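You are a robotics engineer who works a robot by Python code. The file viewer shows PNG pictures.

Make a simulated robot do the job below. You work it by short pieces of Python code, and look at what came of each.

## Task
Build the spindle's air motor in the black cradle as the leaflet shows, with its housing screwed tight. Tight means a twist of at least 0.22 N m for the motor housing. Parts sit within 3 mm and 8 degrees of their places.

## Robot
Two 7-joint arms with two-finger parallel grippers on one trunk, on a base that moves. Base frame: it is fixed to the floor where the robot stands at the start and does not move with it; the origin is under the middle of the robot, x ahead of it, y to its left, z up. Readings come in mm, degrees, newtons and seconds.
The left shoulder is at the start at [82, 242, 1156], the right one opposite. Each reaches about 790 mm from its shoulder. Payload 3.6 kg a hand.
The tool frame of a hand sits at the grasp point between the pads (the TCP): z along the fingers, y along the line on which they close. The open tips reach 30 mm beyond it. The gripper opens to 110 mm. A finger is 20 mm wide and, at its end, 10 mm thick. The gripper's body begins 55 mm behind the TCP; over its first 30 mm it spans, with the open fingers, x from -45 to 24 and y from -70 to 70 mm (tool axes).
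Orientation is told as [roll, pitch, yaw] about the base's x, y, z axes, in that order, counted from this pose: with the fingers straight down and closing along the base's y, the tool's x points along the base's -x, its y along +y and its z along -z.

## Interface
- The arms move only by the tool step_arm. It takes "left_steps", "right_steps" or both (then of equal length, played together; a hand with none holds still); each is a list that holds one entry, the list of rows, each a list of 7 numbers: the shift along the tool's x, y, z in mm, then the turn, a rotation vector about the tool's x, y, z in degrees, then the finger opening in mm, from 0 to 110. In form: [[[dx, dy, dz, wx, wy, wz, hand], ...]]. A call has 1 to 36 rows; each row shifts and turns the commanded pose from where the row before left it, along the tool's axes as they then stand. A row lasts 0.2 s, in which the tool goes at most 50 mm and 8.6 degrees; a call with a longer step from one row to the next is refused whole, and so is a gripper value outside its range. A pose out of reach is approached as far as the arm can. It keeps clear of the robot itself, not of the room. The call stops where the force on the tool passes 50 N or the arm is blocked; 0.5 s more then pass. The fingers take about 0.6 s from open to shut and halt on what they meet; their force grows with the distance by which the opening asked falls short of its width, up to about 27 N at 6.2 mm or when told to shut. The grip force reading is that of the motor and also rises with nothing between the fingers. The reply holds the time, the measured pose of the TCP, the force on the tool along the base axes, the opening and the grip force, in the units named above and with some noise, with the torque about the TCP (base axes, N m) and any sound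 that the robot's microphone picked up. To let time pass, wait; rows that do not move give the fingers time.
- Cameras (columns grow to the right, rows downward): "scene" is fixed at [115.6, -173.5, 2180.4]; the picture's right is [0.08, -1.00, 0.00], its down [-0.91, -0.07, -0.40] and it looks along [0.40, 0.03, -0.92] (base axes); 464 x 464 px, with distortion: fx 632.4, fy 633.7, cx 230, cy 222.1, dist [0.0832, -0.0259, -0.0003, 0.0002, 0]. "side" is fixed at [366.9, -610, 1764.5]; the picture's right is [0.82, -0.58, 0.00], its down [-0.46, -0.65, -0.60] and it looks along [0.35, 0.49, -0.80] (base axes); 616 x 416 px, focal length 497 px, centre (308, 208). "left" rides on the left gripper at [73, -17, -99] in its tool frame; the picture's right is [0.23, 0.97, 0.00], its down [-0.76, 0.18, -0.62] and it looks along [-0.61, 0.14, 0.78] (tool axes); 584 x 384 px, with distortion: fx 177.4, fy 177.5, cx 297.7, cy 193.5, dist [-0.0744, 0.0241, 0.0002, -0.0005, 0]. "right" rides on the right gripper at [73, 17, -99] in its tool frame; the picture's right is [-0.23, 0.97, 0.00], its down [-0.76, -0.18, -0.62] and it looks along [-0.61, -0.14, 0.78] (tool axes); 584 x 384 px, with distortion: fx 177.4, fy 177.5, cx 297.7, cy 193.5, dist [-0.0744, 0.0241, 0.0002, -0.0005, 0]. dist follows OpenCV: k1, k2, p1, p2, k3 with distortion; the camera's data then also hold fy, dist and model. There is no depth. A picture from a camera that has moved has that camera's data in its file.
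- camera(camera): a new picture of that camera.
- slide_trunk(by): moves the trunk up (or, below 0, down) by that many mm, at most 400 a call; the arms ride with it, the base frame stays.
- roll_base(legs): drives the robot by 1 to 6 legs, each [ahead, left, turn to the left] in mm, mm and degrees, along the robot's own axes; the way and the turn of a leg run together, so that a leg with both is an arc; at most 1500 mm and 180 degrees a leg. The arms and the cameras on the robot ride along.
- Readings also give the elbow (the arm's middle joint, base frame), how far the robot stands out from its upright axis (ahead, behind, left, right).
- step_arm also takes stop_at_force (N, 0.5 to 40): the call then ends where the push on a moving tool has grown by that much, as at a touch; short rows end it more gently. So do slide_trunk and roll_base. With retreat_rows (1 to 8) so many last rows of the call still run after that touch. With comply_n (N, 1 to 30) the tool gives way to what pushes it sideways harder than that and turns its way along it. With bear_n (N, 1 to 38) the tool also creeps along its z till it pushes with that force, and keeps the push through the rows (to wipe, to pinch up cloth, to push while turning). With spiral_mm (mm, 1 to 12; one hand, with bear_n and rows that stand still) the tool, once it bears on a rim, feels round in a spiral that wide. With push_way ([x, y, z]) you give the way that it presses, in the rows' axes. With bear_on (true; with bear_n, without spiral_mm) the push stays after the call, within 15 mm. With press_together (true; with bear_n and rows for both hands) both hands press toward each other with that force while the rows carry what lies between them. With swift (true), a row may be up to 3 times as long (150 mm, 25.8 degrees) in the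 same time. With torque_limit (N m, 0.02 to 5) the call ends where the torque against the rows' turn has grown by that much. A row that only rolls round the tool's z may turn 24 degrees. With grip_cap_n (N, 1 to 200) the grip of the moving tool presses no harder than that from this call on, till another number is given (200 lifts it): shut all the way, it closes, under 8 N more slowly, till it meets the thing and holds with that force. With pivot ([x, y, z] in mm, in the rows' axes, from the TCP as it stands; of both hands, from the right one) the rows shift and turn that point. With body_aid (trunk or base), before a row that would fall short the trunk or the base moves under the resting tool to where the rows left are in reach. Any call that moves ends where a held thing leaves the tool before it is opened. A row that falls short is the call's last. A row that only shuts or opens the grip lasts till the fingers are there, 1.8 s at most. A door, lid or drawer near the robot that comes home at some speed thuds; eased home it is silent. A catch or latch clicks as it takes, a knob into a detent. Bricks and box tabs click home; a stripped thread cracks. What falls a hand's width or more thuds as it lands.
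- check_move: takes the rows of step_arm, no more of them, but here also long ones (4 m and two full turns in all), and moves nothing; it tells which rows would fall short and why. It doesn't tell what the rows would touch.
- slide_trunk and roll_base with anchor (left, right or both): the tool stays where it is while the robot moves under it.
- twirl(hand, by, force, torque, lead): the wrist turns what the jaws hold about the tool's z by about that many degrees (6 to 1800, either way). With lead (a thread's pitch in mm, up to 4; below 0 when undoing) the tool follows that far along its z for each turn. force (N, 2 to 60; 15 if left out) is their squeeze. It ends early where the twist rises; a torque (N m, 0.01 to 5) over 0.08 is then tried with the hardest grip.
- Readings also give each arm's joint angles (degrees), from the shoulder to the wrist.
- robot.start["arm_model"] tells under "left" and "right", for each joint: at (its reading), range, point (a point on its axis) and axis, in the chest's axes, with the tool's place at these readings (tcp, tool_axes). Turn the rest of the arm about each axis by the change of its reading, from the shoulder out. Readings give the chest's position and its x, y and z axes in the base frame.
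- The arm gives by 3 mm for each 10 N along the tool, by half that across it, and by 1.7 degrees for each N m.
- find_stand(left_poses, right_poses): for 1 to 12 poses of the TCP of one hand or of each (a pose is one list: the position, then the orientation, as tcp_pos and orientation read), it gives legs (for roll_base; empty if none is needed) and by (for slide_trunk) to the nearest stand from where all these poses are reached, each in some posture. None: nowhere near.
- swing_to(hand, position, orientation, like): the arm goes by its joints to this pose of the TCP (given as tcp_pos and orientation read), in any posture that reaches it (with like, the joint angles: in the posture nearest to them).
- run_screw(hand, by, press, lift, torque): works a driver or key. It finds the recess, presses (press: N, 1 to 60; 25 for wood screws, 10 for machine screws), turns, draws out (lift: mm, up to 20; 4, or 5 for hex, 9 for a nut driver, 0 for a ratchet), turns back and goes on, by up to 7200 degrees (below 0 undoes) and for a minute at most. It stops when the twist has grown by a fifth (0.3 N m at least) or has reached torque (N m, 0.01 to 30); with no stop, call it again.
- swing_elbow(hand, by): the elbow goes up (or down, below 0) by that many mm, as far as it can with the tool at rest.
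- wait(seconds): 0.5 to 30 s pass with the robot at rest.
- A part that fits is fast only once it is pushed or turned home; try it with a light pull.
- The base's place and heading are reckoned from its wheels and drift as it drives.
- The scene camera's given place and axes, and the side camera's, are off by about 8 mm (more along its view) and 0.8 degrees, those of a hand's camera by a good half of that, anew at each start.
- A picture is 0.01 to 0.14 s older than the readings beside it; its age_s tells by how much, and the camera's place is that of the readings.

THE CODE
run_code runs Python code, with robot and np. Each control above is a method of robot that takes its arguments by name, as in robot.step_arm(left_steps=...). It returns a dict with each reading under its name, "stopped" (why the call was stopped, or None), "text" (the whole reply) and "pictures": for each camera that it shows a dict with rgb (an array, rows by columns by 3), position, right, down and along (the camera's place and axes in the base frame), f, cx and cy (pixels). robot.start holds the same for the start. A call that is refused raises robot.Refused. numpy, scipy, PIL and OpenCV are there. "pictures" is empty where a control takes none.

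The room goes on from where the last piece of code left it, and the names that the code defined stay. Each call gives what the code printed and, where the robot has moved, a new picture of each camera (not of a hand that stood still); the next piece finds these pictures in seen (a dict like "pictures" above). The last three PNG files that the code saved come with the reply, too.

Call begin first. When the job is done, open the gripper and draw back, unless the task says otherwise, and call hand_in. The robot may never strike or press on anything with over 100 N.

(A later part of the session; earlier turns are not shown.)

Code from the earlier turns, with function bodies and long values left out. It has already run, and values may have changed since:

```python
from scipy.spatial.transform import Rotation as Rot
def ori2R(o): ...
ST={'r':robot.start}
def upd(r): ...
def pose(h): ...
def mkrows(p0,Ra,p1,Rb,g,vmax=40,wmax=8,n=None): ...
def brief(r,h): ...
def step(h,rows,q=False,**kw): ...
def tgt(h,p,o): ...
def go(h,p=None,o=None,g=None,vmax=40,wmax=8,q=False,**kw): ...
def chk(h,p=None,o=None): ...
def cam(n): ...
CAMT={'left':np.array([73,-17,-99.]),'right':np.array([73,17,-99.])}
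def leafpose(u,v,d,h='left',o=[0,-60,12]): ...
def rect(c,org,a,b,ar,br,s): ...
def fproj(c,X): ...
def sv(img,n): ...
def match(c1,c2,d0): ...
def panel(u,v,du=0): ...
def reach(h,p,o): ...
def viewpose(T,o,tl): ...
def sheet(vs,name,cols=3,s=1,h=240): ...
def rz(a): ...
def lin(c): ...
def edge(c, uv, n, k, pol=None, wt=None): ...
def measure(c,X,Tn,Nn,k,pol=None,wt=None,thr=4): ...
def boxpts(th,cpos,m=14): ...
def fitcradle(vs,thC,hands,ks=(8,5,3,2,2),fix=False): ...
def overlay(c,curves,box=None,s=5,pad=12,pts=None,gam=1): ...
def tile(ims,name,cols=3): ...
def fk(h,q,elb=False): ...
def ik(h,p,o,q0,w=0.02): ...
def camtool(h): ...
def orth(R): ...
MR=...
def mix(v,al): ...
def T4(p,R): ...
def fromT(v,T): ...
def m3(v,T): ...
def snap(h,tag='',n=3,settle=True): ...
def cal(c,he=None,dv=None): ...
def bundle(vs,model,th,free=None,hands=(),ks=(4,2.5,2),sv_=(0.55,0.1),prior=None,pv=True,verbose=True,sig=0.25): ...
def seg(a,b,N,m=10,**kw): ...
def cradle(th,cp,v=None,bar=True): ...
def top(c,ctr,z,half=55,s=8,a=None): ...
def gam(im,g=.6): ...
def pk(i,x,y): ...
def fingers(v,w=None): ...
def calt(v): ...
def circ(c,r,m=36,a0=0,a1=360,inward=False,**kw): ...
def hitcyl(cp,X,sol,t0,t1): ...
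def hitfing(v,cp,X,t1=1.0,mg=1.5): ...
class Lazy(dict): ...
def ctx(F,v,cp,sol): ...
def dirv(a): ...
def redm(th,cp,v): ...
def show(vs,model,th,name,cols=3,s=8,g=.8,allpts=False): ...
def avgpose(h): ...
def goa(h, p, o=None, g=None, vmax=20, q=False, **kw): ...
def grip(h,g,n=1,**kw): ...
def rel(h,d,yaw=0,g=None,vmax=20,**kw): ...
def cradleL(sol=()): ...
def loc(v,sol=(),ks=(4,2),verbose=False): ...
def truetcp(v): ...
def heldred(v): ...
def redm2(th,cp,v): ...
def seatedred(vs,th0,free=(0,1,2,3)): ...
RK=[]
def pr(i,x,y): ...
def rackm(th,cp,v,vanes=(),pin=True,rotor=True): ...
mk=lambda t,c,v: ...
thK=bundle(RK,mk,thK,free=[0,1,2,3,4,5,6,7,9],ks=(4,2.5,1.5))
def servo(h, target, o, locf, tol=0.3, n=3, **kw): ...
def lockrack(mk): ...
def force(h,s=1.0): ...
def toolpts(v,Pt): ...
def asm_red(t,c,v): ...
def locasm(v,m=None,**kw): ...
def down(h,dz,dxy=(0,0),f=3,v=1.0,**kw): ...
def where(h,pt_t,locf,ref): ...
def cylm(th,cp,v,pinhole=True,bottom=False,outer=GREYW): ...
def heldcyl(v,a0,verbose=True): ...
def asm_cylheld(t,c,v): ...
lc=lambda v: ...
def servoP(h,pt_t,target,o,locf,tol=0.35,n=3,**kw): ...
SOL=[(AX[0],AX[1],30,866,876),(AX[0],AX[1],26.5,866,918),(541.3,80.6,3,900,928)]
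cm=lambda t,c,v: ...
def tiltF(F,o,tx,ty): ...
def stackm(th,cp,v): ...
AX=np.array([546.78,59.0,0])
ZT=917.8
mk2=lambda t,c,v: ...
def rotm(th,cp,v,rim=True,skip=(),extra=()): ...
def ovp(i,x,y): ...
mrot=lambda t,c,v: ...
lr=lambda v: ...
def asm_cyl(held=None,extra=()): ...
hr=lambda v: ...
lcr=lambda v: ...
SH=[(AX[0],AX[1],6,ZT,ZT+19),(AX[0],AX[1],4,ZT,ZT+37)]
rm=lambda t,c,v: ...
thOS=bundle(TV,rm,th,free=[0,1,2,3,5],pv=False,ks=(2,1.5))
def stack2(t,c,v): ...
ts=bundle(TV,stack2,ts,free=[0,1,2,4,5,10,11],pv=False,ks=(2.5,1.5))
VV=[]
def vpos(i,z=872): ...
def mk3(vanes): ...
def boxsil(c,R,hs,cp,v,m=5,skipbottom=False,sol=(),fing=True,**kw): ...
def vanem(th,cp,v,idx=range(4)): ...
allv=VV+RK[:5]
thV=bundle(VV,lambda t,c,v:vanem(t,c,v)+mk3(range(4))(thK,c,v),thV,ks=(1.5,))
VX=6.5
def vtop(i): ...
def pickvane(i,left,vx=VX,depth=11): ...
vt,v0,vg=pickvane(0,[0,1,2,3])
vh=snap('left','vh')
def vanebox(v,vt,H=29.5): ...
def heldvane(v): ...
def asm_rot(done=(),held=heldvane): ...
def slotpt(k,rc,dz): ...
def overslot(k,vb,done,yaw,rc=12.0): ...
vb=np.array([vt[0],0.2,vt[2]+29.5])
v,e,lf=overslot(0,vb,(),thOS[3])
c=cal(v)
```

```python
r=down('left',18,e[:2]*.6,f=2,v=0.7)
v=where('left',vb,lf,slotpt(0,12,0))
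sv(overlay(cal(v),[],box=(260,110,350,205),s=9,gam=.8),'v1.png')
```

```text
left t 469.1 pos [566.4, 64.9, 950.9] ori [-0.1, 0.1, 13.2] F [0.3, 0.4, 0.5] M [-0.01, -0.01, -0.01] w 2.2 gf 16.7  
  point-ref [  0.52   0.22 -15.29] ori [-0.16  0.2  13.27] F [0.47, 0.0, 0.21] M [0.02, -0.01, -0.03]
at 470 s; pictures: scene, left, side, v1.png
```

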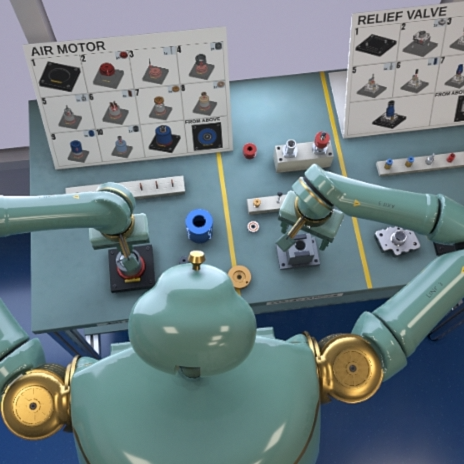

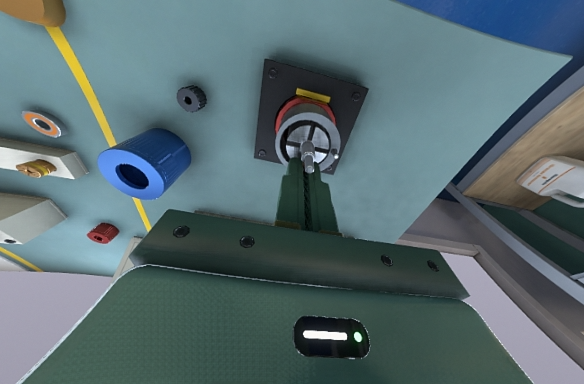

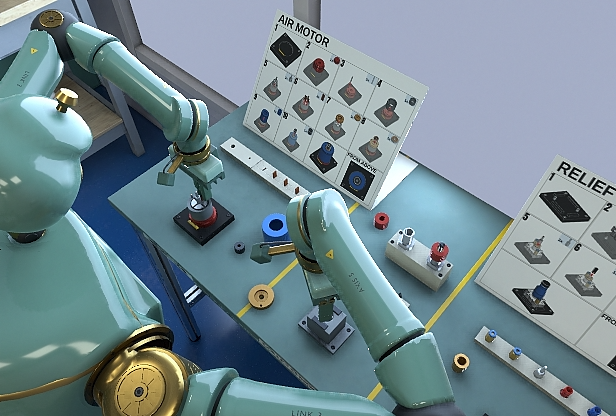

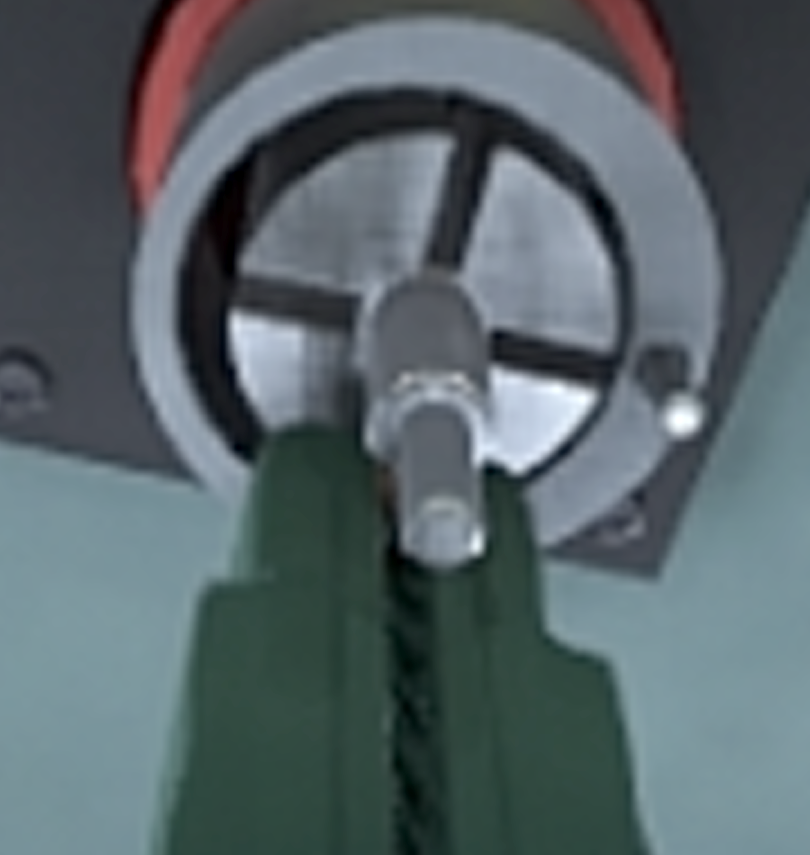

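```python
def letgo_vane(k,dr=-0.8,dz=-1.2):
    rel('left',dirv(thOS[3]+90*k)*dr+[0,0,dz],vmax=1,stop_at_force=2,q=True)
    r=grip('left',8,3); 
    rel('left',[0,0,45],vmax=10,q=True,stop_at_force=3); grip('left',80,q=True)
def lookrot(yaws,done,name='v1.png'):
    global thOS,ts
    vs=[]
    for y,x in yaws:
        o=[0,0,y]; p=viewpose([thOS[0],thOS[1],ZT],o,[x,0,76]); go('left',p,o,q=True); v=snap('left','lr'); loc(v,SOL+SH); vs.append(v)
    if len(done)<3:
        thOS=bundle(vs,lambda t,c,v:rotm(t,c,v,rim=False,skip=done,extra=[(541.3,80.6,3,ZT,928)]),thOS,free=[0,1,3],pv=False,ks=(2,1.5))
    ts=bundle(vs,stack2,ts,free=[0,1,4,5,10,11],pv=False,ks=(2,1.5))
    tile([top(v,AX,ZT,28,11,12.8) for v in vs],name,3); return vs
letgo_vane(0)
vs=lookrot([(13,50),(-40,25),(-90,25)],(0,))
```

```text
left t 471.4 pos [563.8, 64.3, 949.0] ori [-0.2, 0.0, 13.2] F [-0.7, 0.3, 0.7] M [0.01, 0.01, 0.03] w 8.1 gf 0.0   left_mean force=[-0.04, 0.0, 0.23] right_mean force=[0.03, 0.23, -0.12]
th [547.02  60.21 917.43  13.41  17.08   1.72  18.5   36.1 ] 
 +- [0.03 0.05 0.14]
med|res| px [(0.07, 41), (0.06, 41), (0.15, 28)]
th [546.22  59.95 917.91  25.5  546.81  58.44  19.65   0.     0.    31.32 547.03  59.69] 
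 +- [0.03 0.03 0.04 0.05 0.1  0.05]
med|res| px [(0.14, 106), (0.18, 102), (0.12, 109)]
at 480 s; pictures: scene, left, side, v1.png
```

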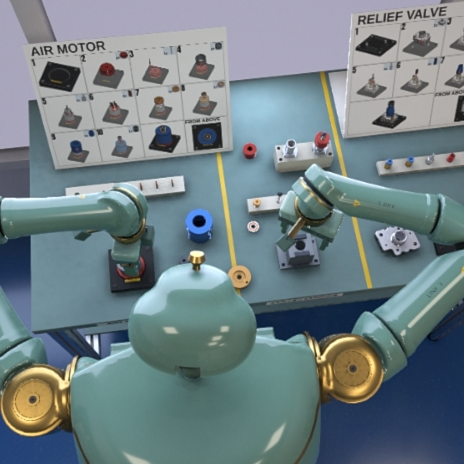

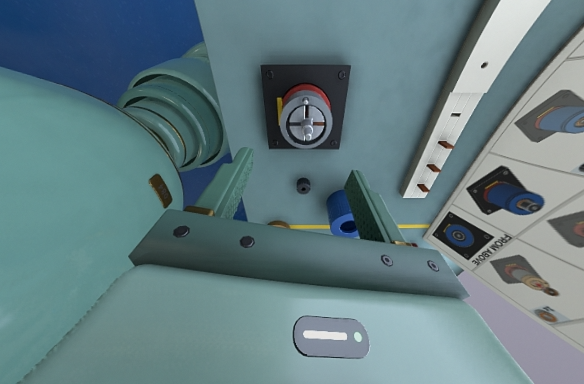

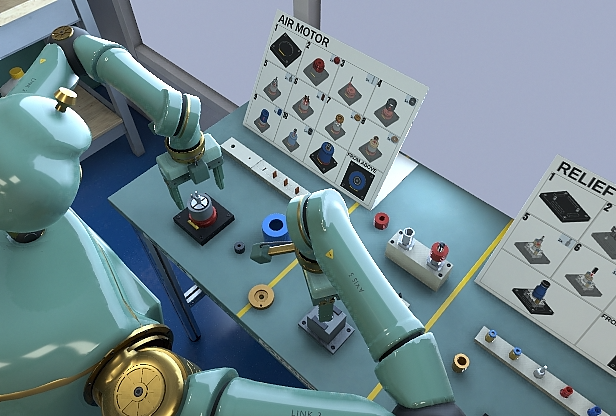

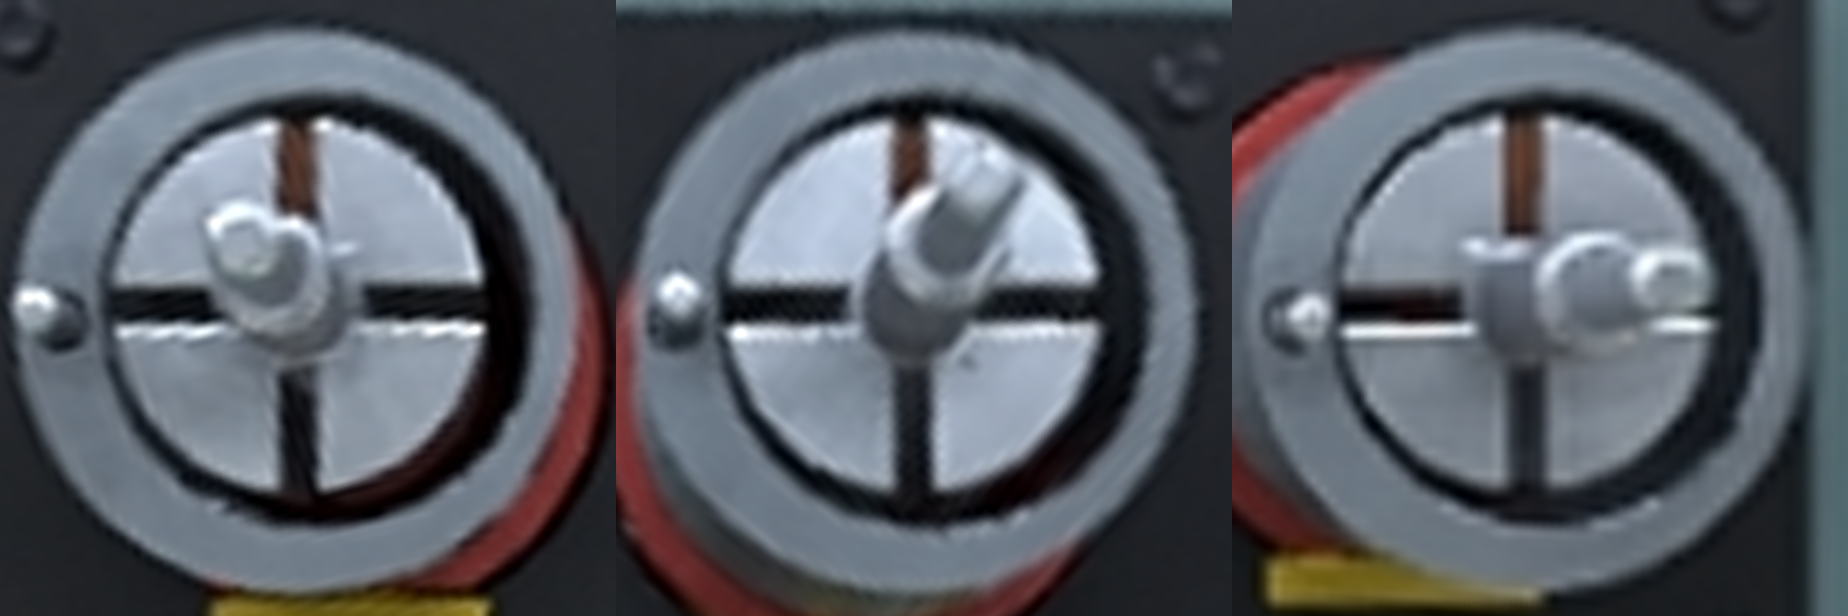

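```python
def inhand(vh,vt):
    # fit the held vane's x, y and lean from its silhouette against the table
    w=dict(vh); w['npos']=vh['tp']+vh['tR']@CAMT['left']; w['nR']=vh['tR']@MR['left']; w['dv']=np.zeros(6)
    def m(t,c,v):
        R=v['tR']@Rot.from_euler('y',t[2],degrees=True).as_matrix(); ctr=v['tp']+v['tR']@np.array([t[0],t[1],vt[2]])+R[:,2]*14.75
        F=boxsil(ctr,R,[5.25,1.45,14.75],c,v,m=12,wt=[-.3,.4,.6],thr=6)
        F[0]['mask']&=((F[0]['X']-v['tp'])@v['tR'][:,2]>33); return F
    t=bundle([w],m,[vt[0],0.25,0],pv=False,ks=(2,1.5),prior=[.3,.5,.7])
    return np.array([t[0]+29.5*np.sin(np.radians(t[2])),t[1],vt[2]+29.5])
print(inhand(vh,vt))
def fetch(i,**kw):
    go('left',[640,70,1000],[0,0,-40],q=True); go('left',np.r_[vtop(i)[:2],975],[0,0,13],q=True)
    vt,v0,vg=pickvane(i,list(range(i,4)),**kw)
    go('left',[650,80,1000],[0,0,13],q=True)
    vh=snap('left','vh'); vb=inhand(vh,vt); print('vane bottom in tool',vb)
    sv(overlay(calt(vh),[vanebox(vh,vt)],box=(283,130,323,190),s=10,gam=.8),'v2.png')
    return vb
vb=fetch(1)
go('left',[560,50,1015],[0,0,-76.6],q=True)
v,e,lf=overslot(3,vb,(0,),thOS[3]-90)
c=cal(v); sv(overlay(c,[f['X'][f['vis']] for f in asm_rot((0,))(0,c['position'],v) if f['vis'].any()],box=(260,100,350,195),s=9,gam=.8),'v1.png')
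```

```text
th [6.64 0.35 0.03] 
 +- [0.23 0.06 0.52]
med|res| px [(0.06, 18)]
[ 6.65  0.35 48.23]
  err [ 0.61  0.57 -8.27] [ 0.57 -0.24  0.2 ]
  err [0.29 0.84 0.15] [-0.09  0.08  0.21]
  err [-0.72 -0.83  0.72] [-0.03  0.13  0.24]
  err [-0.97  0.39 -0.18] [ 0.01  0.06 -0.25]
  err [-0.21 -0.02 -0.32] [-0.01  0.06 -0.26]
vane top in tool [ 6.71  0.43 19.32]
left t 493.1 pos [746.7, 68.3, 900.4] ori [0.2, -0.1, 12.7] F [0.1, -0.3, 2.2] M [-0.05, 0.05, -0.01] w 2.4 gf 16.6   left_mean force=[0.1, -0.2, 1.06] right_mean force=[0.02, -0.07, 0.13]
F [-0.09 -0.26  1.63]
left t 496.7 pos [746.0, 67.2, 917.0] ori [0.3, -0.1, 12.7] F [0.7, 0.2, -0.1] M [0.01, 0.0, 0.03] w 2.4 gf 16.3  
th [ 6.41  0.46 -0.56] 
 +- [0.23 0.06 0.52]
med|res| px [(0.11, 17)]
vane bottom in tool [ 6.12  0.46 48.82]
  err [  0.14  -0.26 -24.39] [-0.23  0.21 -0.14]
  err [-1.13  0.66 -0.77] [-0.02  0.15  0.18]
  err [ -1.35   1.74 -18.22] [-0.02  0.16  0.18]
  err [0.43 0.91 0.41] [-0.07  0.1   0.19]
  err [-0.13  0.84 -0.2 ] [-0.07  0.11  0.19]
  err [ 0.56 -0.07  0.25] [-0.12  0.11 -0.35]
at 510 s; pictures: scene, left, side, v2.png, v1.png
```

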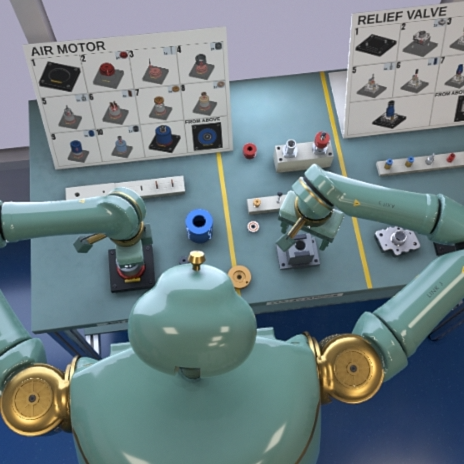

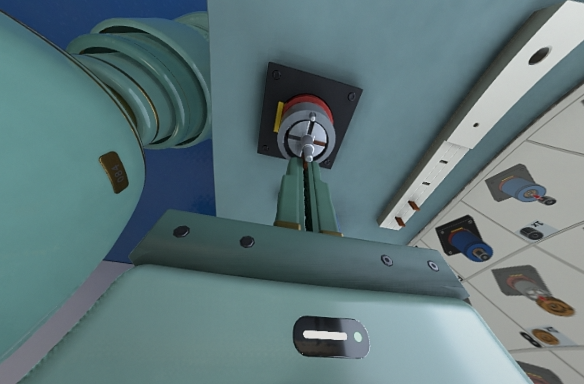

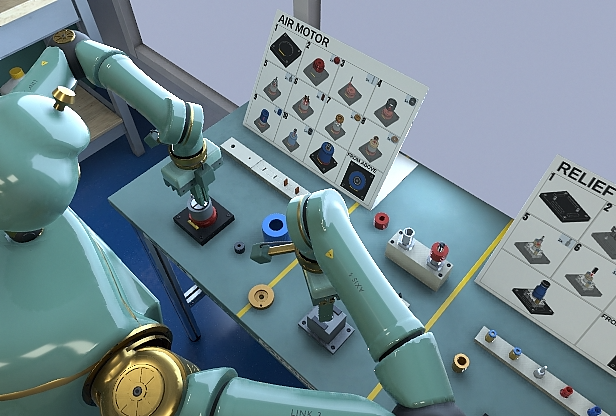

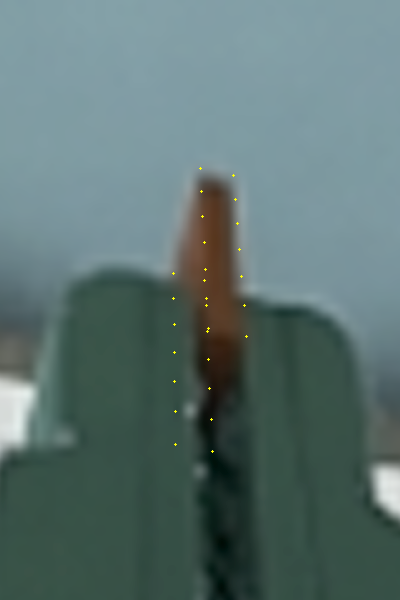

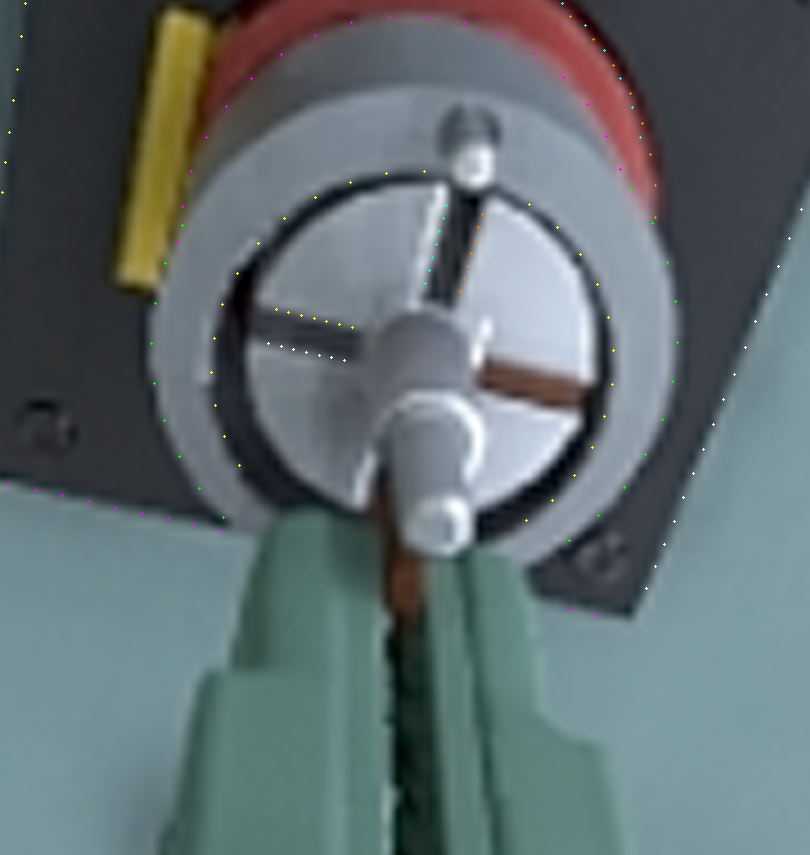

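```python
r=down('left',18,e[:2]*.6,f=2,v=0.7)
v=where('left',vb,lf,slotpt(3,12,0))
```

```text
left t 512.4 pos [550.3, 44.2, 963.6] ori [0.0, 0.1, -76.3] F [0.2, 0.5, 0.1] M [0.0, 0.0, 0.01] w 2.4 gf 16.5 STOP stopped in row 9 (left hand): the force on the tool changed by as much as was asked; the commanded pose now lies on the row's line, as far along as the tool got
  point-ref [ 0.17  0.36 -2.16] ori [  0.1    0.03 -76.3 ] F [0.04, -0.12, 0.32] M [0.0, 0.03, -0.01]
at 513 s; pictures: scene, left, side
```

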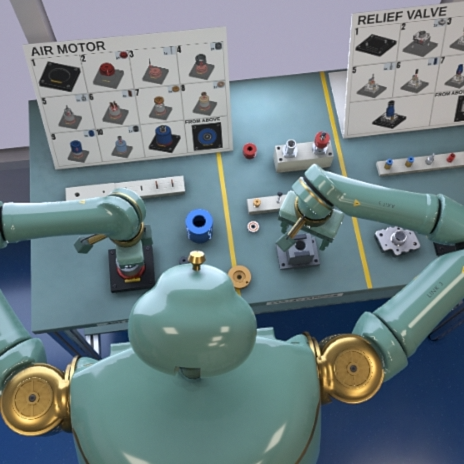

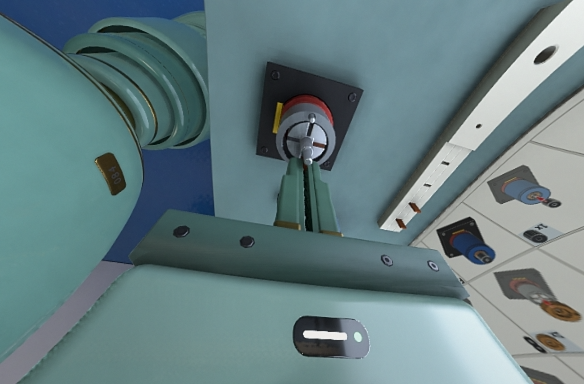

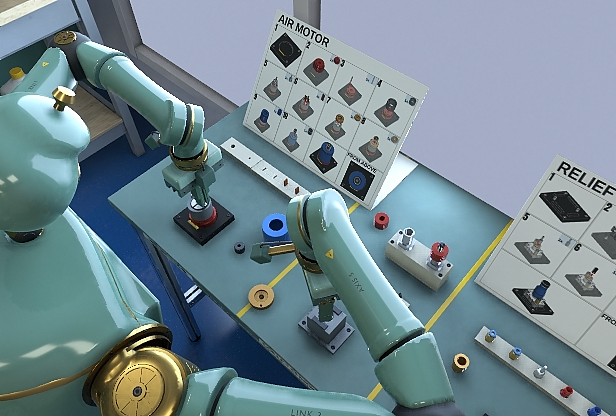

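```python
r=down('left',4,(-0.1,-0.2),f=3,v=0.5)
v=where('left',vb,lf,slotpt(3,12,0))
```

```text
left t 514.7 pos [550.7, 42.7, 959.9] ori [0.0, 0.1, -76.3] F [0.3, -0.9, -0.3] M [0.02, 0.03, 0.01] w 2.4 gf 17.0  
  point-ref [ 0.04  0.01 -5.86] ori [  0.09   0.04 -76.32] F [-0.31, -0.22, 0.4] M [-0.03, -0.02, -0.02]
at 515 s; pictures: scene, left, side
```

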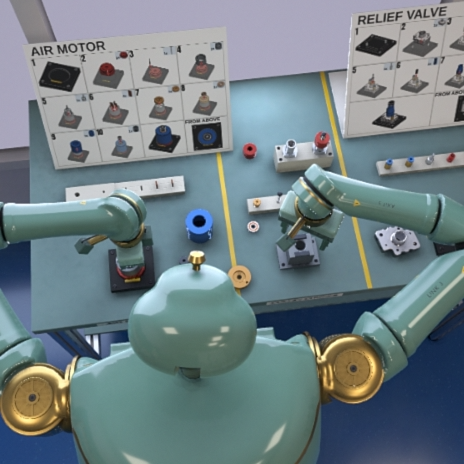

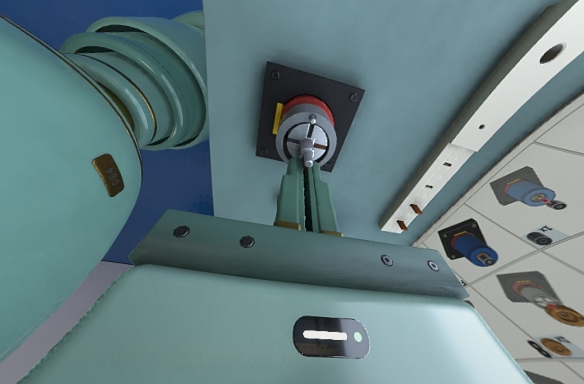

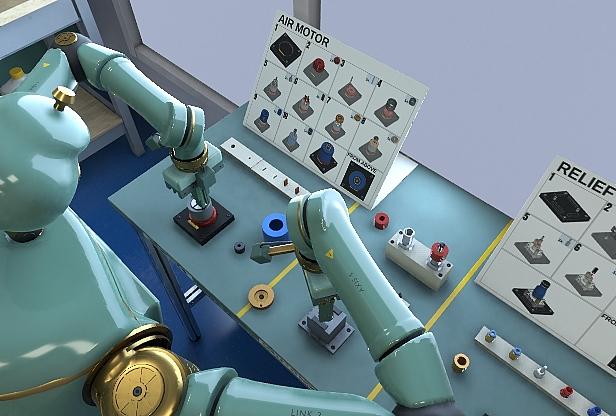

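```python
r=down('left',9.5,(0,0),f=3,v=0.7)
v=where('left',vb,lf,slotpt(3,12,0))
if not r['stopped']:
    letgo_vane(3,dr=-0.5)
    vs=lookrot([(-77,50),(-130,25),(-190,25)],(0,3))
    print(ST['r']['left_joint angles'])
    print(reach('left',[543,77,1000],[0,0,-256.6]))
```

```text
left t 518.3 pos [551.0, 43.7, 949.6] ori [-0.1, 0.1, -76.3] F [-0.2, -1.1, 0.3] M [0.02, 0.03, 0.0] w 2.4 gf 16.7  
  point-ref [  0.25   0.15 -15.13] ori [ -0.07   0.1  -76.31] F [-0.19, 0.2, 0.16] M [0.01, 0.01, 0.03]
left t 520.4 pos [549.4, 42.6, 949.0] ori [0.0, 0.1, -76.3] F [0.3, -0.6, 0.5] M [-0.02, 0.01, 0.0] w 8.3 gf 0.0   left_mean force=[0.22, 0.2, -0.24] right_mean force=[0.09, 0.26, -0.05]
th [546.95  60.26 917.43  13.61  17.08   1.72  18.5   36.1 ] 
 +- [0.11 0.17 0.69]
med|res| px [(0.07, 28), (0.12, 27), (0.14, 14)]
th [546.27  59.96 917.91  25.5  546.99  58.46  19.65   0.     0.    31.32 546.85  59.82] 
 +- [0.03 0.03 0.04 0.05 0.06 0.05]
med|res| px [(0.14, 108), (0.14, 121), (0.13, 123)]
[89.7, 39.0, -72.4, 131.0, 138.0, -129.8, -63.6]
(True, 'every row is in reach')
at 529 s; pictures: scene, left, side, v1.png
```

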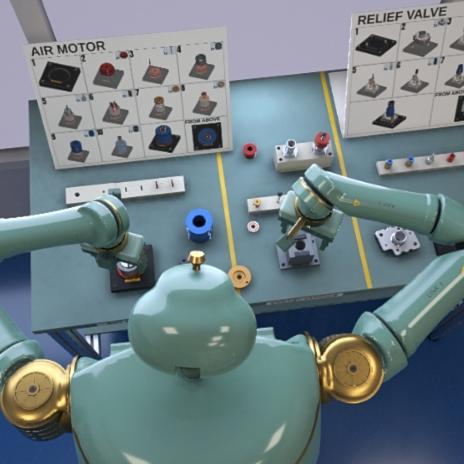

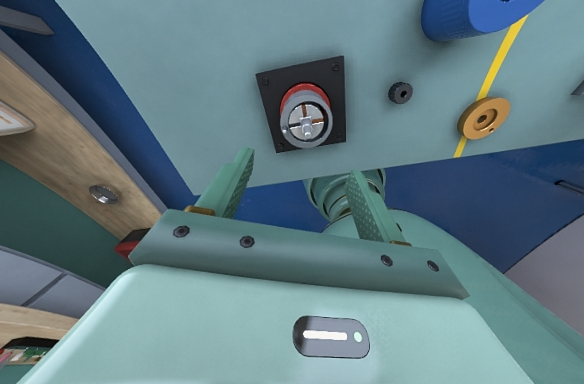

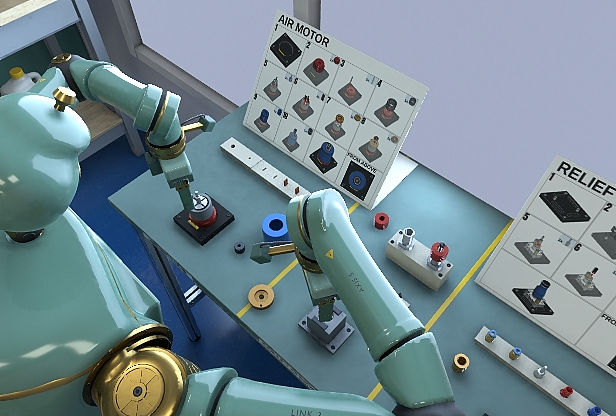

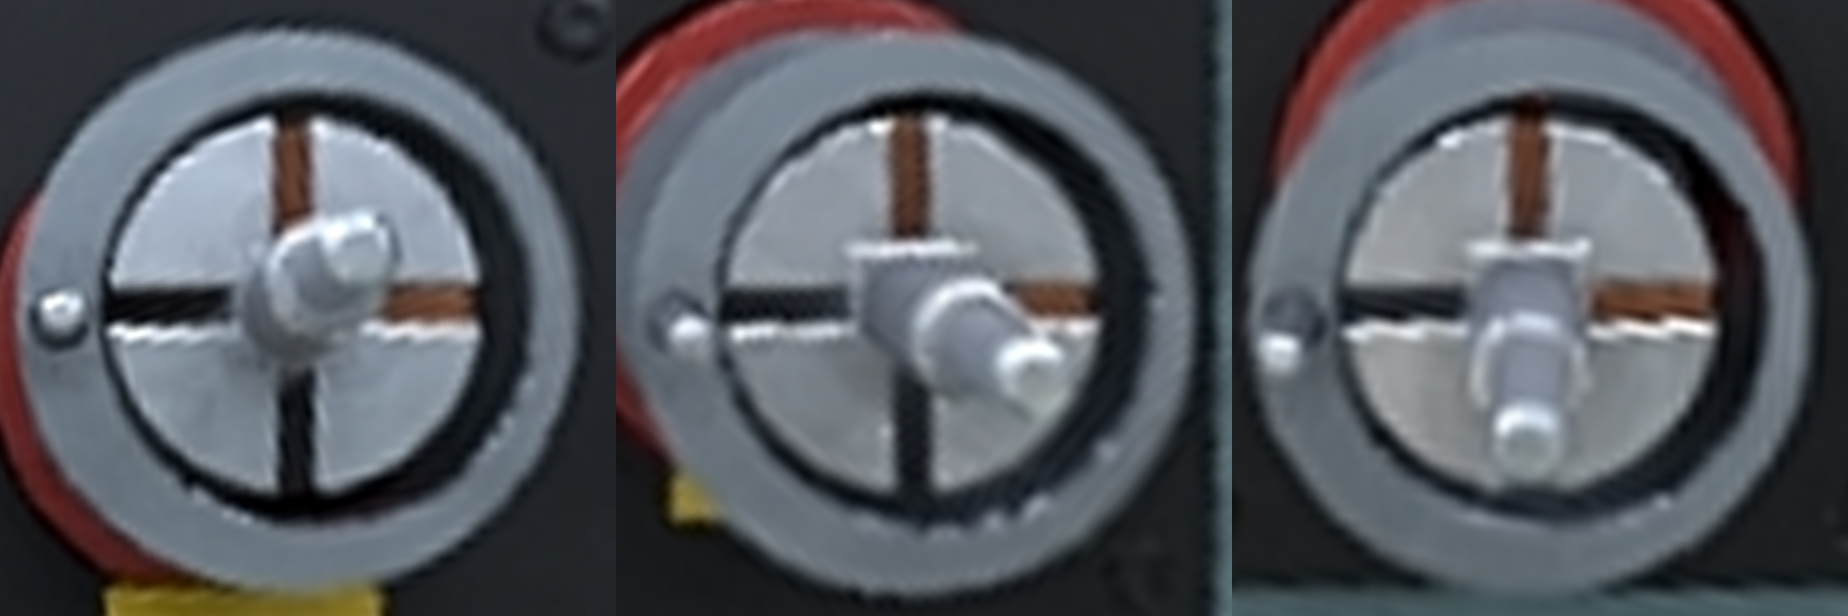

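```python
thOS[:4]=[547.0,60.2,917.43,13.4]
go('left',[580,65,1005],[0,0,-110],q=True)
vb=fetch(2,depth=8.5)
go('left',[600,70,1015],[0,0,-100],q=True); go('left',[560,75,1015],[0,0,-200],q=True); go('left',[543,77,1015],[0,0,-256.6],q=True)
print(ST['r']['left_joint angles'])
v,e,lf=overslot(1,vb,(0,3),thOS[3]-270,rc=11.6)
c=cal(v); sv(overlay(c,[f['X'][f['vis']] for f in asm_rot((0,3))(0,c['position'],v) if f['vis'].any()],box=(260,100,350,195),s=9,gam=.8),'v1.png')
```

```text
err [-0.5   0.59 -9.2 ] [-0.15  0.09  0.15]
  err [ 0.04 -0.65 -0.  ] [-0.22  0.02  0.14]
  err [ 0.52 -1.03  0.34] [-0.2   0.03  0.13]
  err [-0.16 -0.01 -0.02] [-0.27  0.04  0.1 ]
vane top in tool [ 6.65  0.42 21.52]
left t 544.0 pos [754.0, 32.0, 903.4] ori [-0.1, 0.2, 13.2] F [0.5, -0.1, -1.0] M [0.02, 0.0, -0.01] w 2.3 gf 16.9   left_mean force=[-0.14, 0.02, -0.05] right_mean force=[0.3, 0.07, 0.03]
F [-0.02 -0.03 -0.21]
left t 547.4 pos [755.2, 31.3, 917.7] ori [-0.1, 0.1, 13.2] F [0.3, -0.2, 0.7] M [0.03, 0.03, -0.05] w 2.3 gf 17.0  
th [ 6.33  0.5  -0.49] 
 +- [0.23 0.06 0.52]
med|res| px [(0.1, 20)]
vane bottom in tool [ 6.08  0.5  51.02]
[89.2, 38.8, -67.3, 126.3, 144.8, -137.7, -129.4]
  err [  0.15   0.3  -24.27] [0.11 0.01 0.41]
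  err [0.87 0.08 0.62] [ 0.18 -0.08 -0.12]
  err [  1.07  -0.88 -16.94] [ 0.18 -0.08 -0.11]
  err [-0.55 -0.32 -0.29] [ 0.26 -0.08 -0.17]
  err [-0.52 -0.49 -0.4 ] [-0.27 -0.13 -0.15]
  err [ 0.11 -0.45  0.03] [-0.25 -0.14 -0.15]
at 566 s; pictures: scene, left, side, v2.png, v1.png
```

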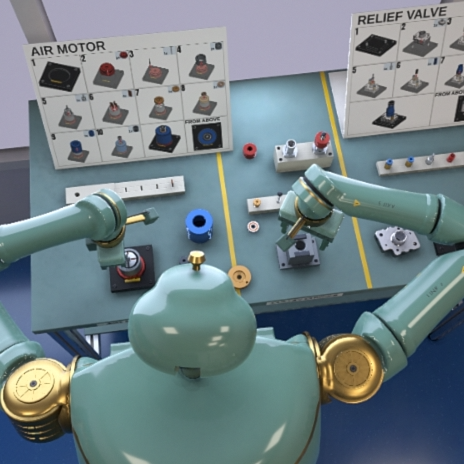

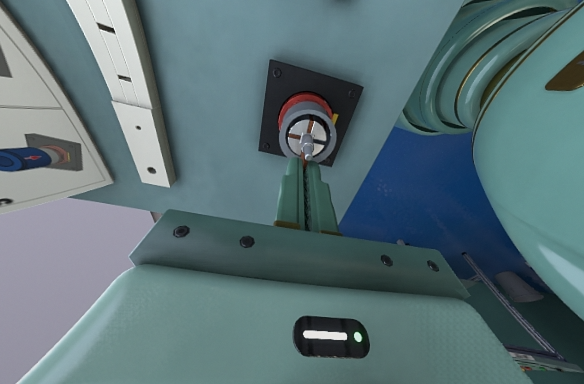

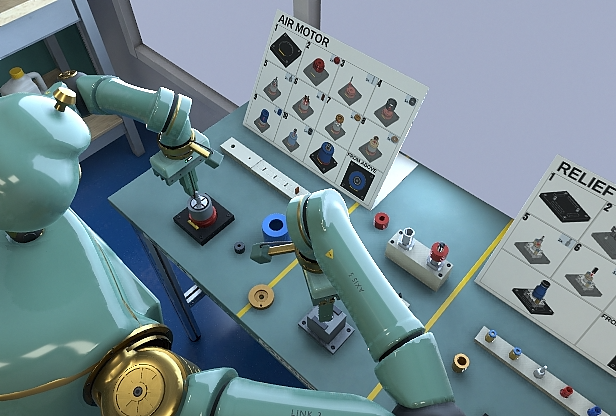

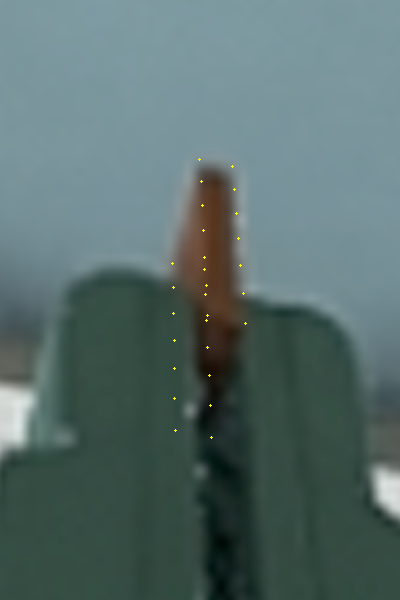

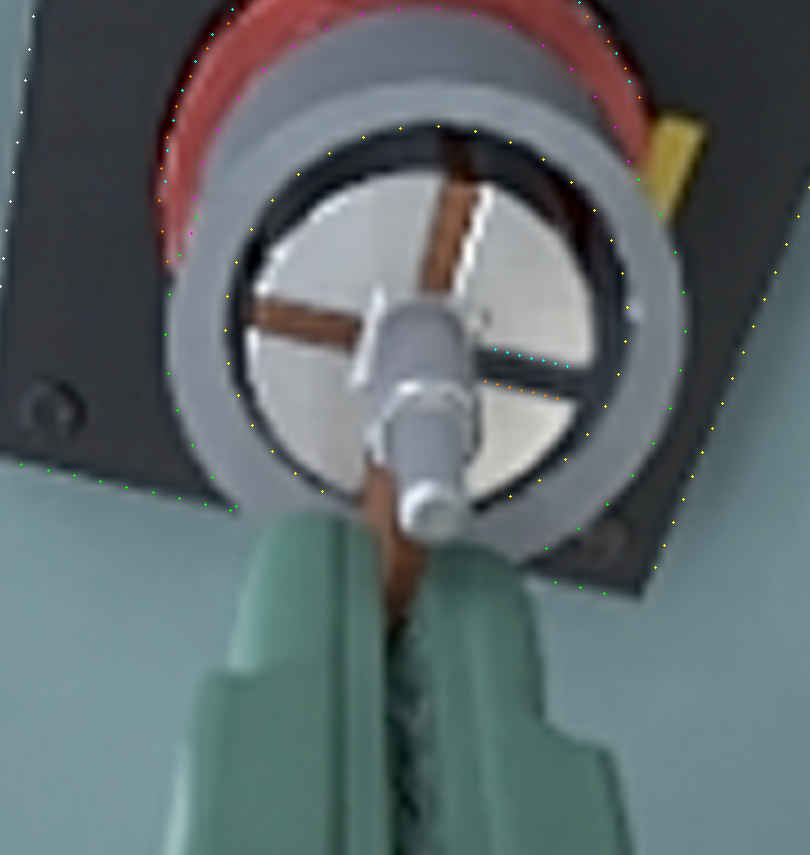

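```python
r=down('left',11.5,(0,-0.1),f=2.5,v=0.5)
v=where('left',vb,lf,slotpt(1,11.6,0))
sv(overlay(cal(v),[],box=(260,110,350,205),s=8,gam=.8),'v1.png')
```

```text
left t 568.9 pos [542.7, 77.1, 966.0] ori [-0.1, -0.2, 103.1] F [0.0, 0.1, -0.7] M [0.02, 0.0, 0.02] w 2.3 gf 16.7 STOP stopped in row 13 (left hand): the force on the tool changed by as much as was asked; the commanded pose now lies on the row's line, as far along as the tool got
  point-ref [ 0.47 -0.29 -1.86] ori [ -0.14   0.11 103.11] F [0.25, 0.38, 0.1] M [0.02, 0.04, -0.02]
at 569 s; pictures: scene, left, side, v1.png
```

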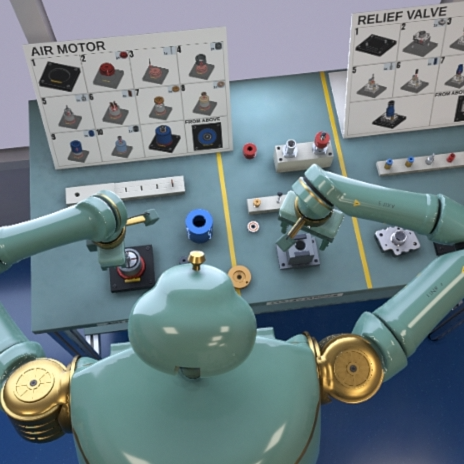

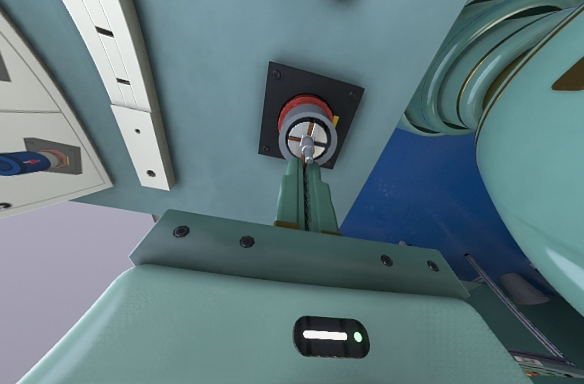

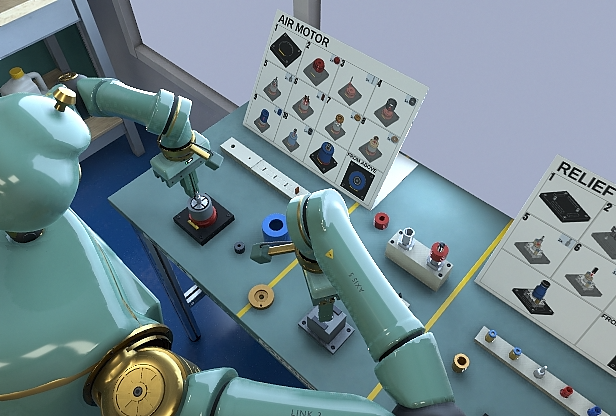

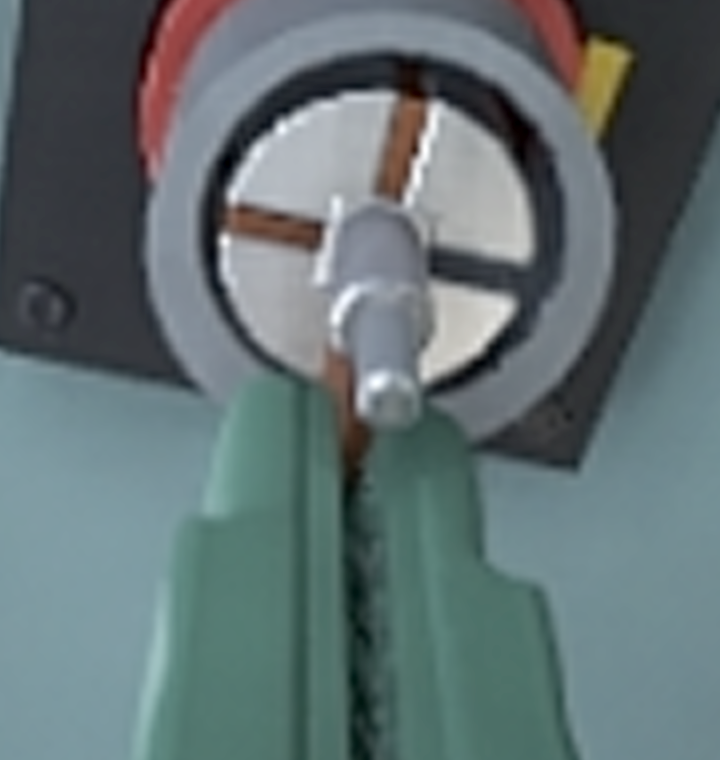

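```python
rel('left',[-0.55,0.2,0.3],q=True)
v=where('left',vb,lf,slotpt(1,11.6,0))
r=down('left',7.5,(0,0),f=3,v=0.5)
v=where('left',vb,lf,slotpt(1,11.6,0))
```

```text
point-ref [-0.06 -0.35 -1.35] ori [ -0.15   0.13 103.1 ] F [0.07, -0.36, 0.38] M [-0.01, 0.0, 0.0]
left t 573.5 pos [543.1, 77.6, 960.3] ori [-0.1, -0.2, 103.1] F [0.9, -0.1, -0.7] M [0.02, 0.0, 0.02] w 2.3 gf 17.4  
  point-ref [-0.43 -0.09 -8.85] ori [ -0.16   0.12 103.11] F [0.03, -0.28, 0.21] M [0.04, -0.02, 0.01]
at 574 s; pictures: scene, left, side
```

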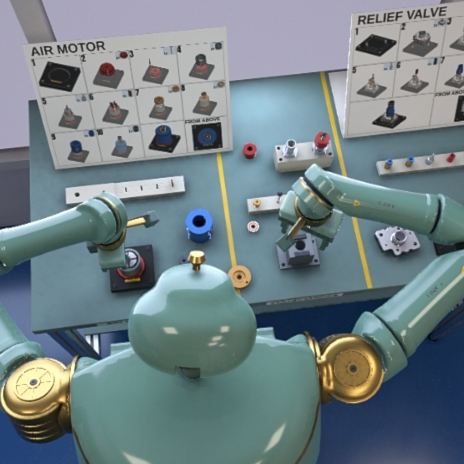

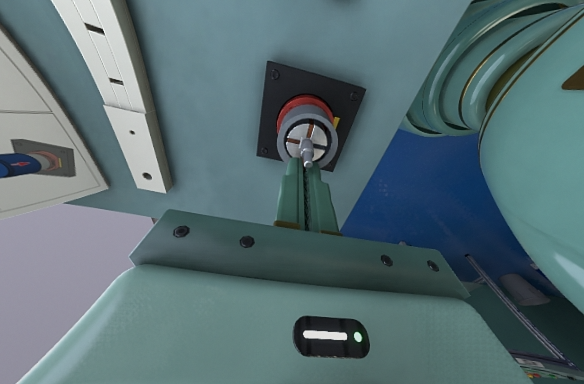

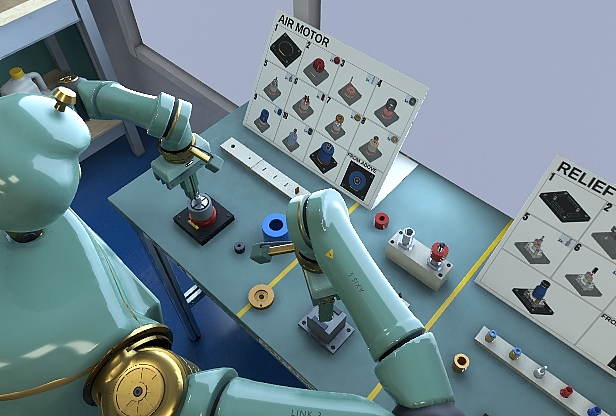

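```python
rel('left',[0.15,0,-1.2],vmax=0.6,stop_at_force=2,q=True)
grip('left',6.5,4)
v=snap('left','x'); sv(overlay(cal(v),[],box=(260,110,350,205),s=7,gam=.8),'v2.png')
rel('left',[0,0,40],vmax=10,q=True,stop_at_force=3); grip('left',80,q=True)
vs=lookrot([(-240,45),(-167,45),(-110,25)],(0,1,3))
```

```text
left t 576.5 pos [543.8, 76.9, 958.3] ori [0.0, -0.2, 103.1] F [-0.1, 0.3, -0.3] M [0.0, -0.02, 0.01] w 6.1 gf 0.0   left_mean force=[-0.16, -0.12, 0.54] right_mean force=[0.11, -0.07, -0.23]
th [546.49  59.98 917.91  25.5  547.24  58.3   19.65   0.     0.    31.32 546.89  59.85] 
 +- [0.03 0.03 0.04 0.04 0.04 0.05]
med|res| px [(0.12, 124), (0.12, 123), (0.13, 117)]
at 587 s; pictures: scene, left, side, v2.png, v1.png
```

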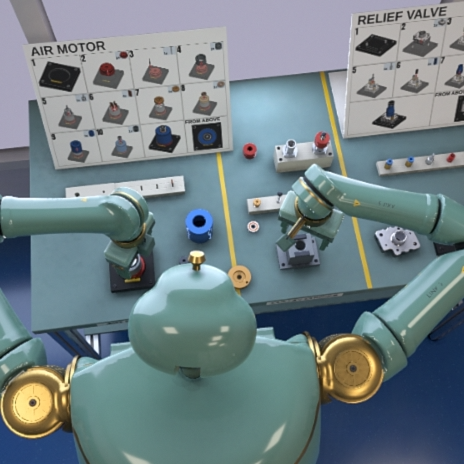

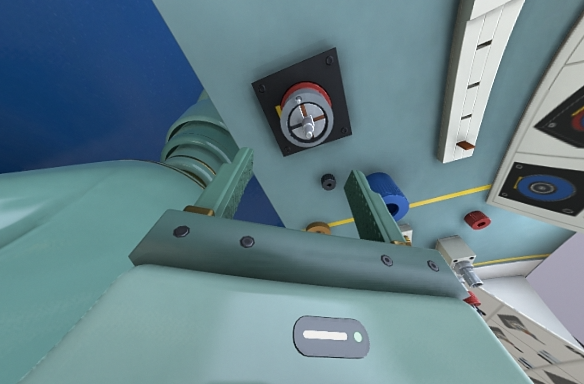

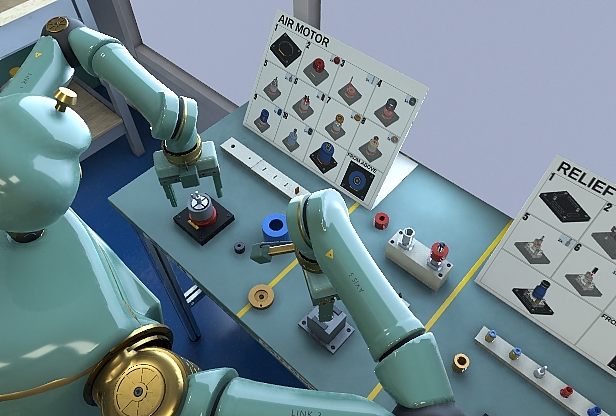

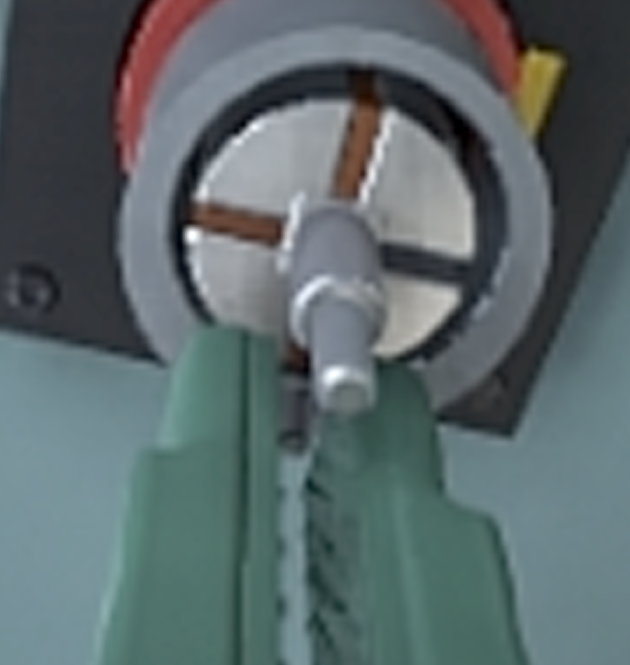

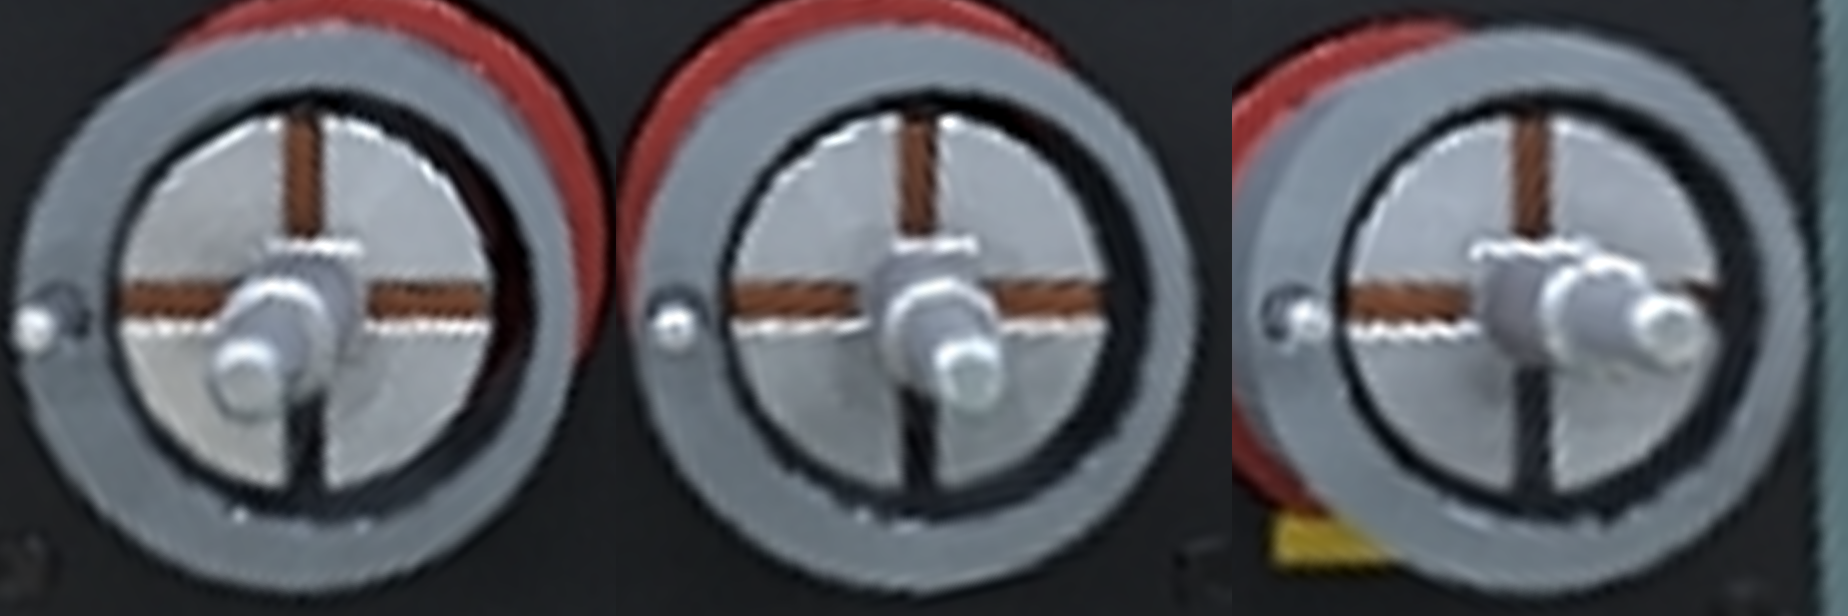

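```python
thOS=bundle(vs,lambda t,c,v:rotm(t,c,v,rim=False,extra=[(541.3,80.6,3,ZT,928)]),thOS,free=[0,1,3],pv=False,ks=(2,1.5))
vb=fetch(3,depth=10.5)
go('left',[600,60,1015],[0,0,-90],q=True); go('left',[530,56,1015],[0,0,-166.6],q=True)
v,e,lf=overslot(2,vb,(),thOS[3]-180,rc=12)
c=cal(v); sv(overlay(c,[f['X'][f['vis']] for f in asm_rot(())(0,c['position'],v) if f['vis'].any()],box=(260,100,350,195),s=9,gam=.8),'v1.png')
```

```text
th [547.4   59.67 917.43  13.12  17.08   1.72  18.5   36.1 ] 
 +- [0.03 0.03 0.1 ]
med|res| px [(0.12, 51), (0.11, 51), (0.14, 42)]
  err [-1.    2.13 -9.38] [ 0.24 -0.27  0.11]
  err [-0.17 -0.15  0.03] [-0.27  0.17  0.08]
  err [-0.37 -0.76  0.05] [-0.19  0.11  0.13]
  err [-0.88 -0.37  0.29] [-0.01  0.21 -0.19]
  err [-0.41 -0.48  0.06] [ 0.    0.15 -0.21]
vane top in tool [ 7.01  0.03 19.44]
left t 600.7 pos [762.5, -3.2, 901.5] ori [0.1, 0.2, 13.1] F [-0.8, -0.8, 1.6] M [0.01, 0.03, 0.0] w 2.0 gf 16.5   left_mean force=[-0.07, 0.11, 0.0] right_mean force=[-0.08, 0.08, -0.21]
F [-0.38  0.62  1.48]
left t 604.3 pos [762.3, -3.9, 916.5] ori [0.1, 0.2, 13.2] F [0.1, 0.2, 1.2] M [-0.01, 0.03, 0.01] w 2.0 gf 16.6  
th [6.95 0.39 0.07] 
 +- [0.23 0.06 0.53]
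med|res| px [(0.1, 19)]
vane bottom in tool [ 6.98  0.39 48.94]
  err [ -0.14   0.29 -23.67] [-0.08 -0.02  0.25]
  err [0.62 0.69 0.25] [-0.07 -0.02  0.18]
  err [  1.54   0.9  -17.32] [-0.08 -0.01  0.19]
  err [-0.14 -0.82 -0.41] [-0.09 -0.   -0.31]
  err [-0.42  0.17  0.1 ] [-0.07 -0.06 -0.3 ]
  err [-0.11 -0.62 -0.59] [0.41 0.45 0.12]
at 621 s; pictures: scene, left, side, v2.png, v1.png
```

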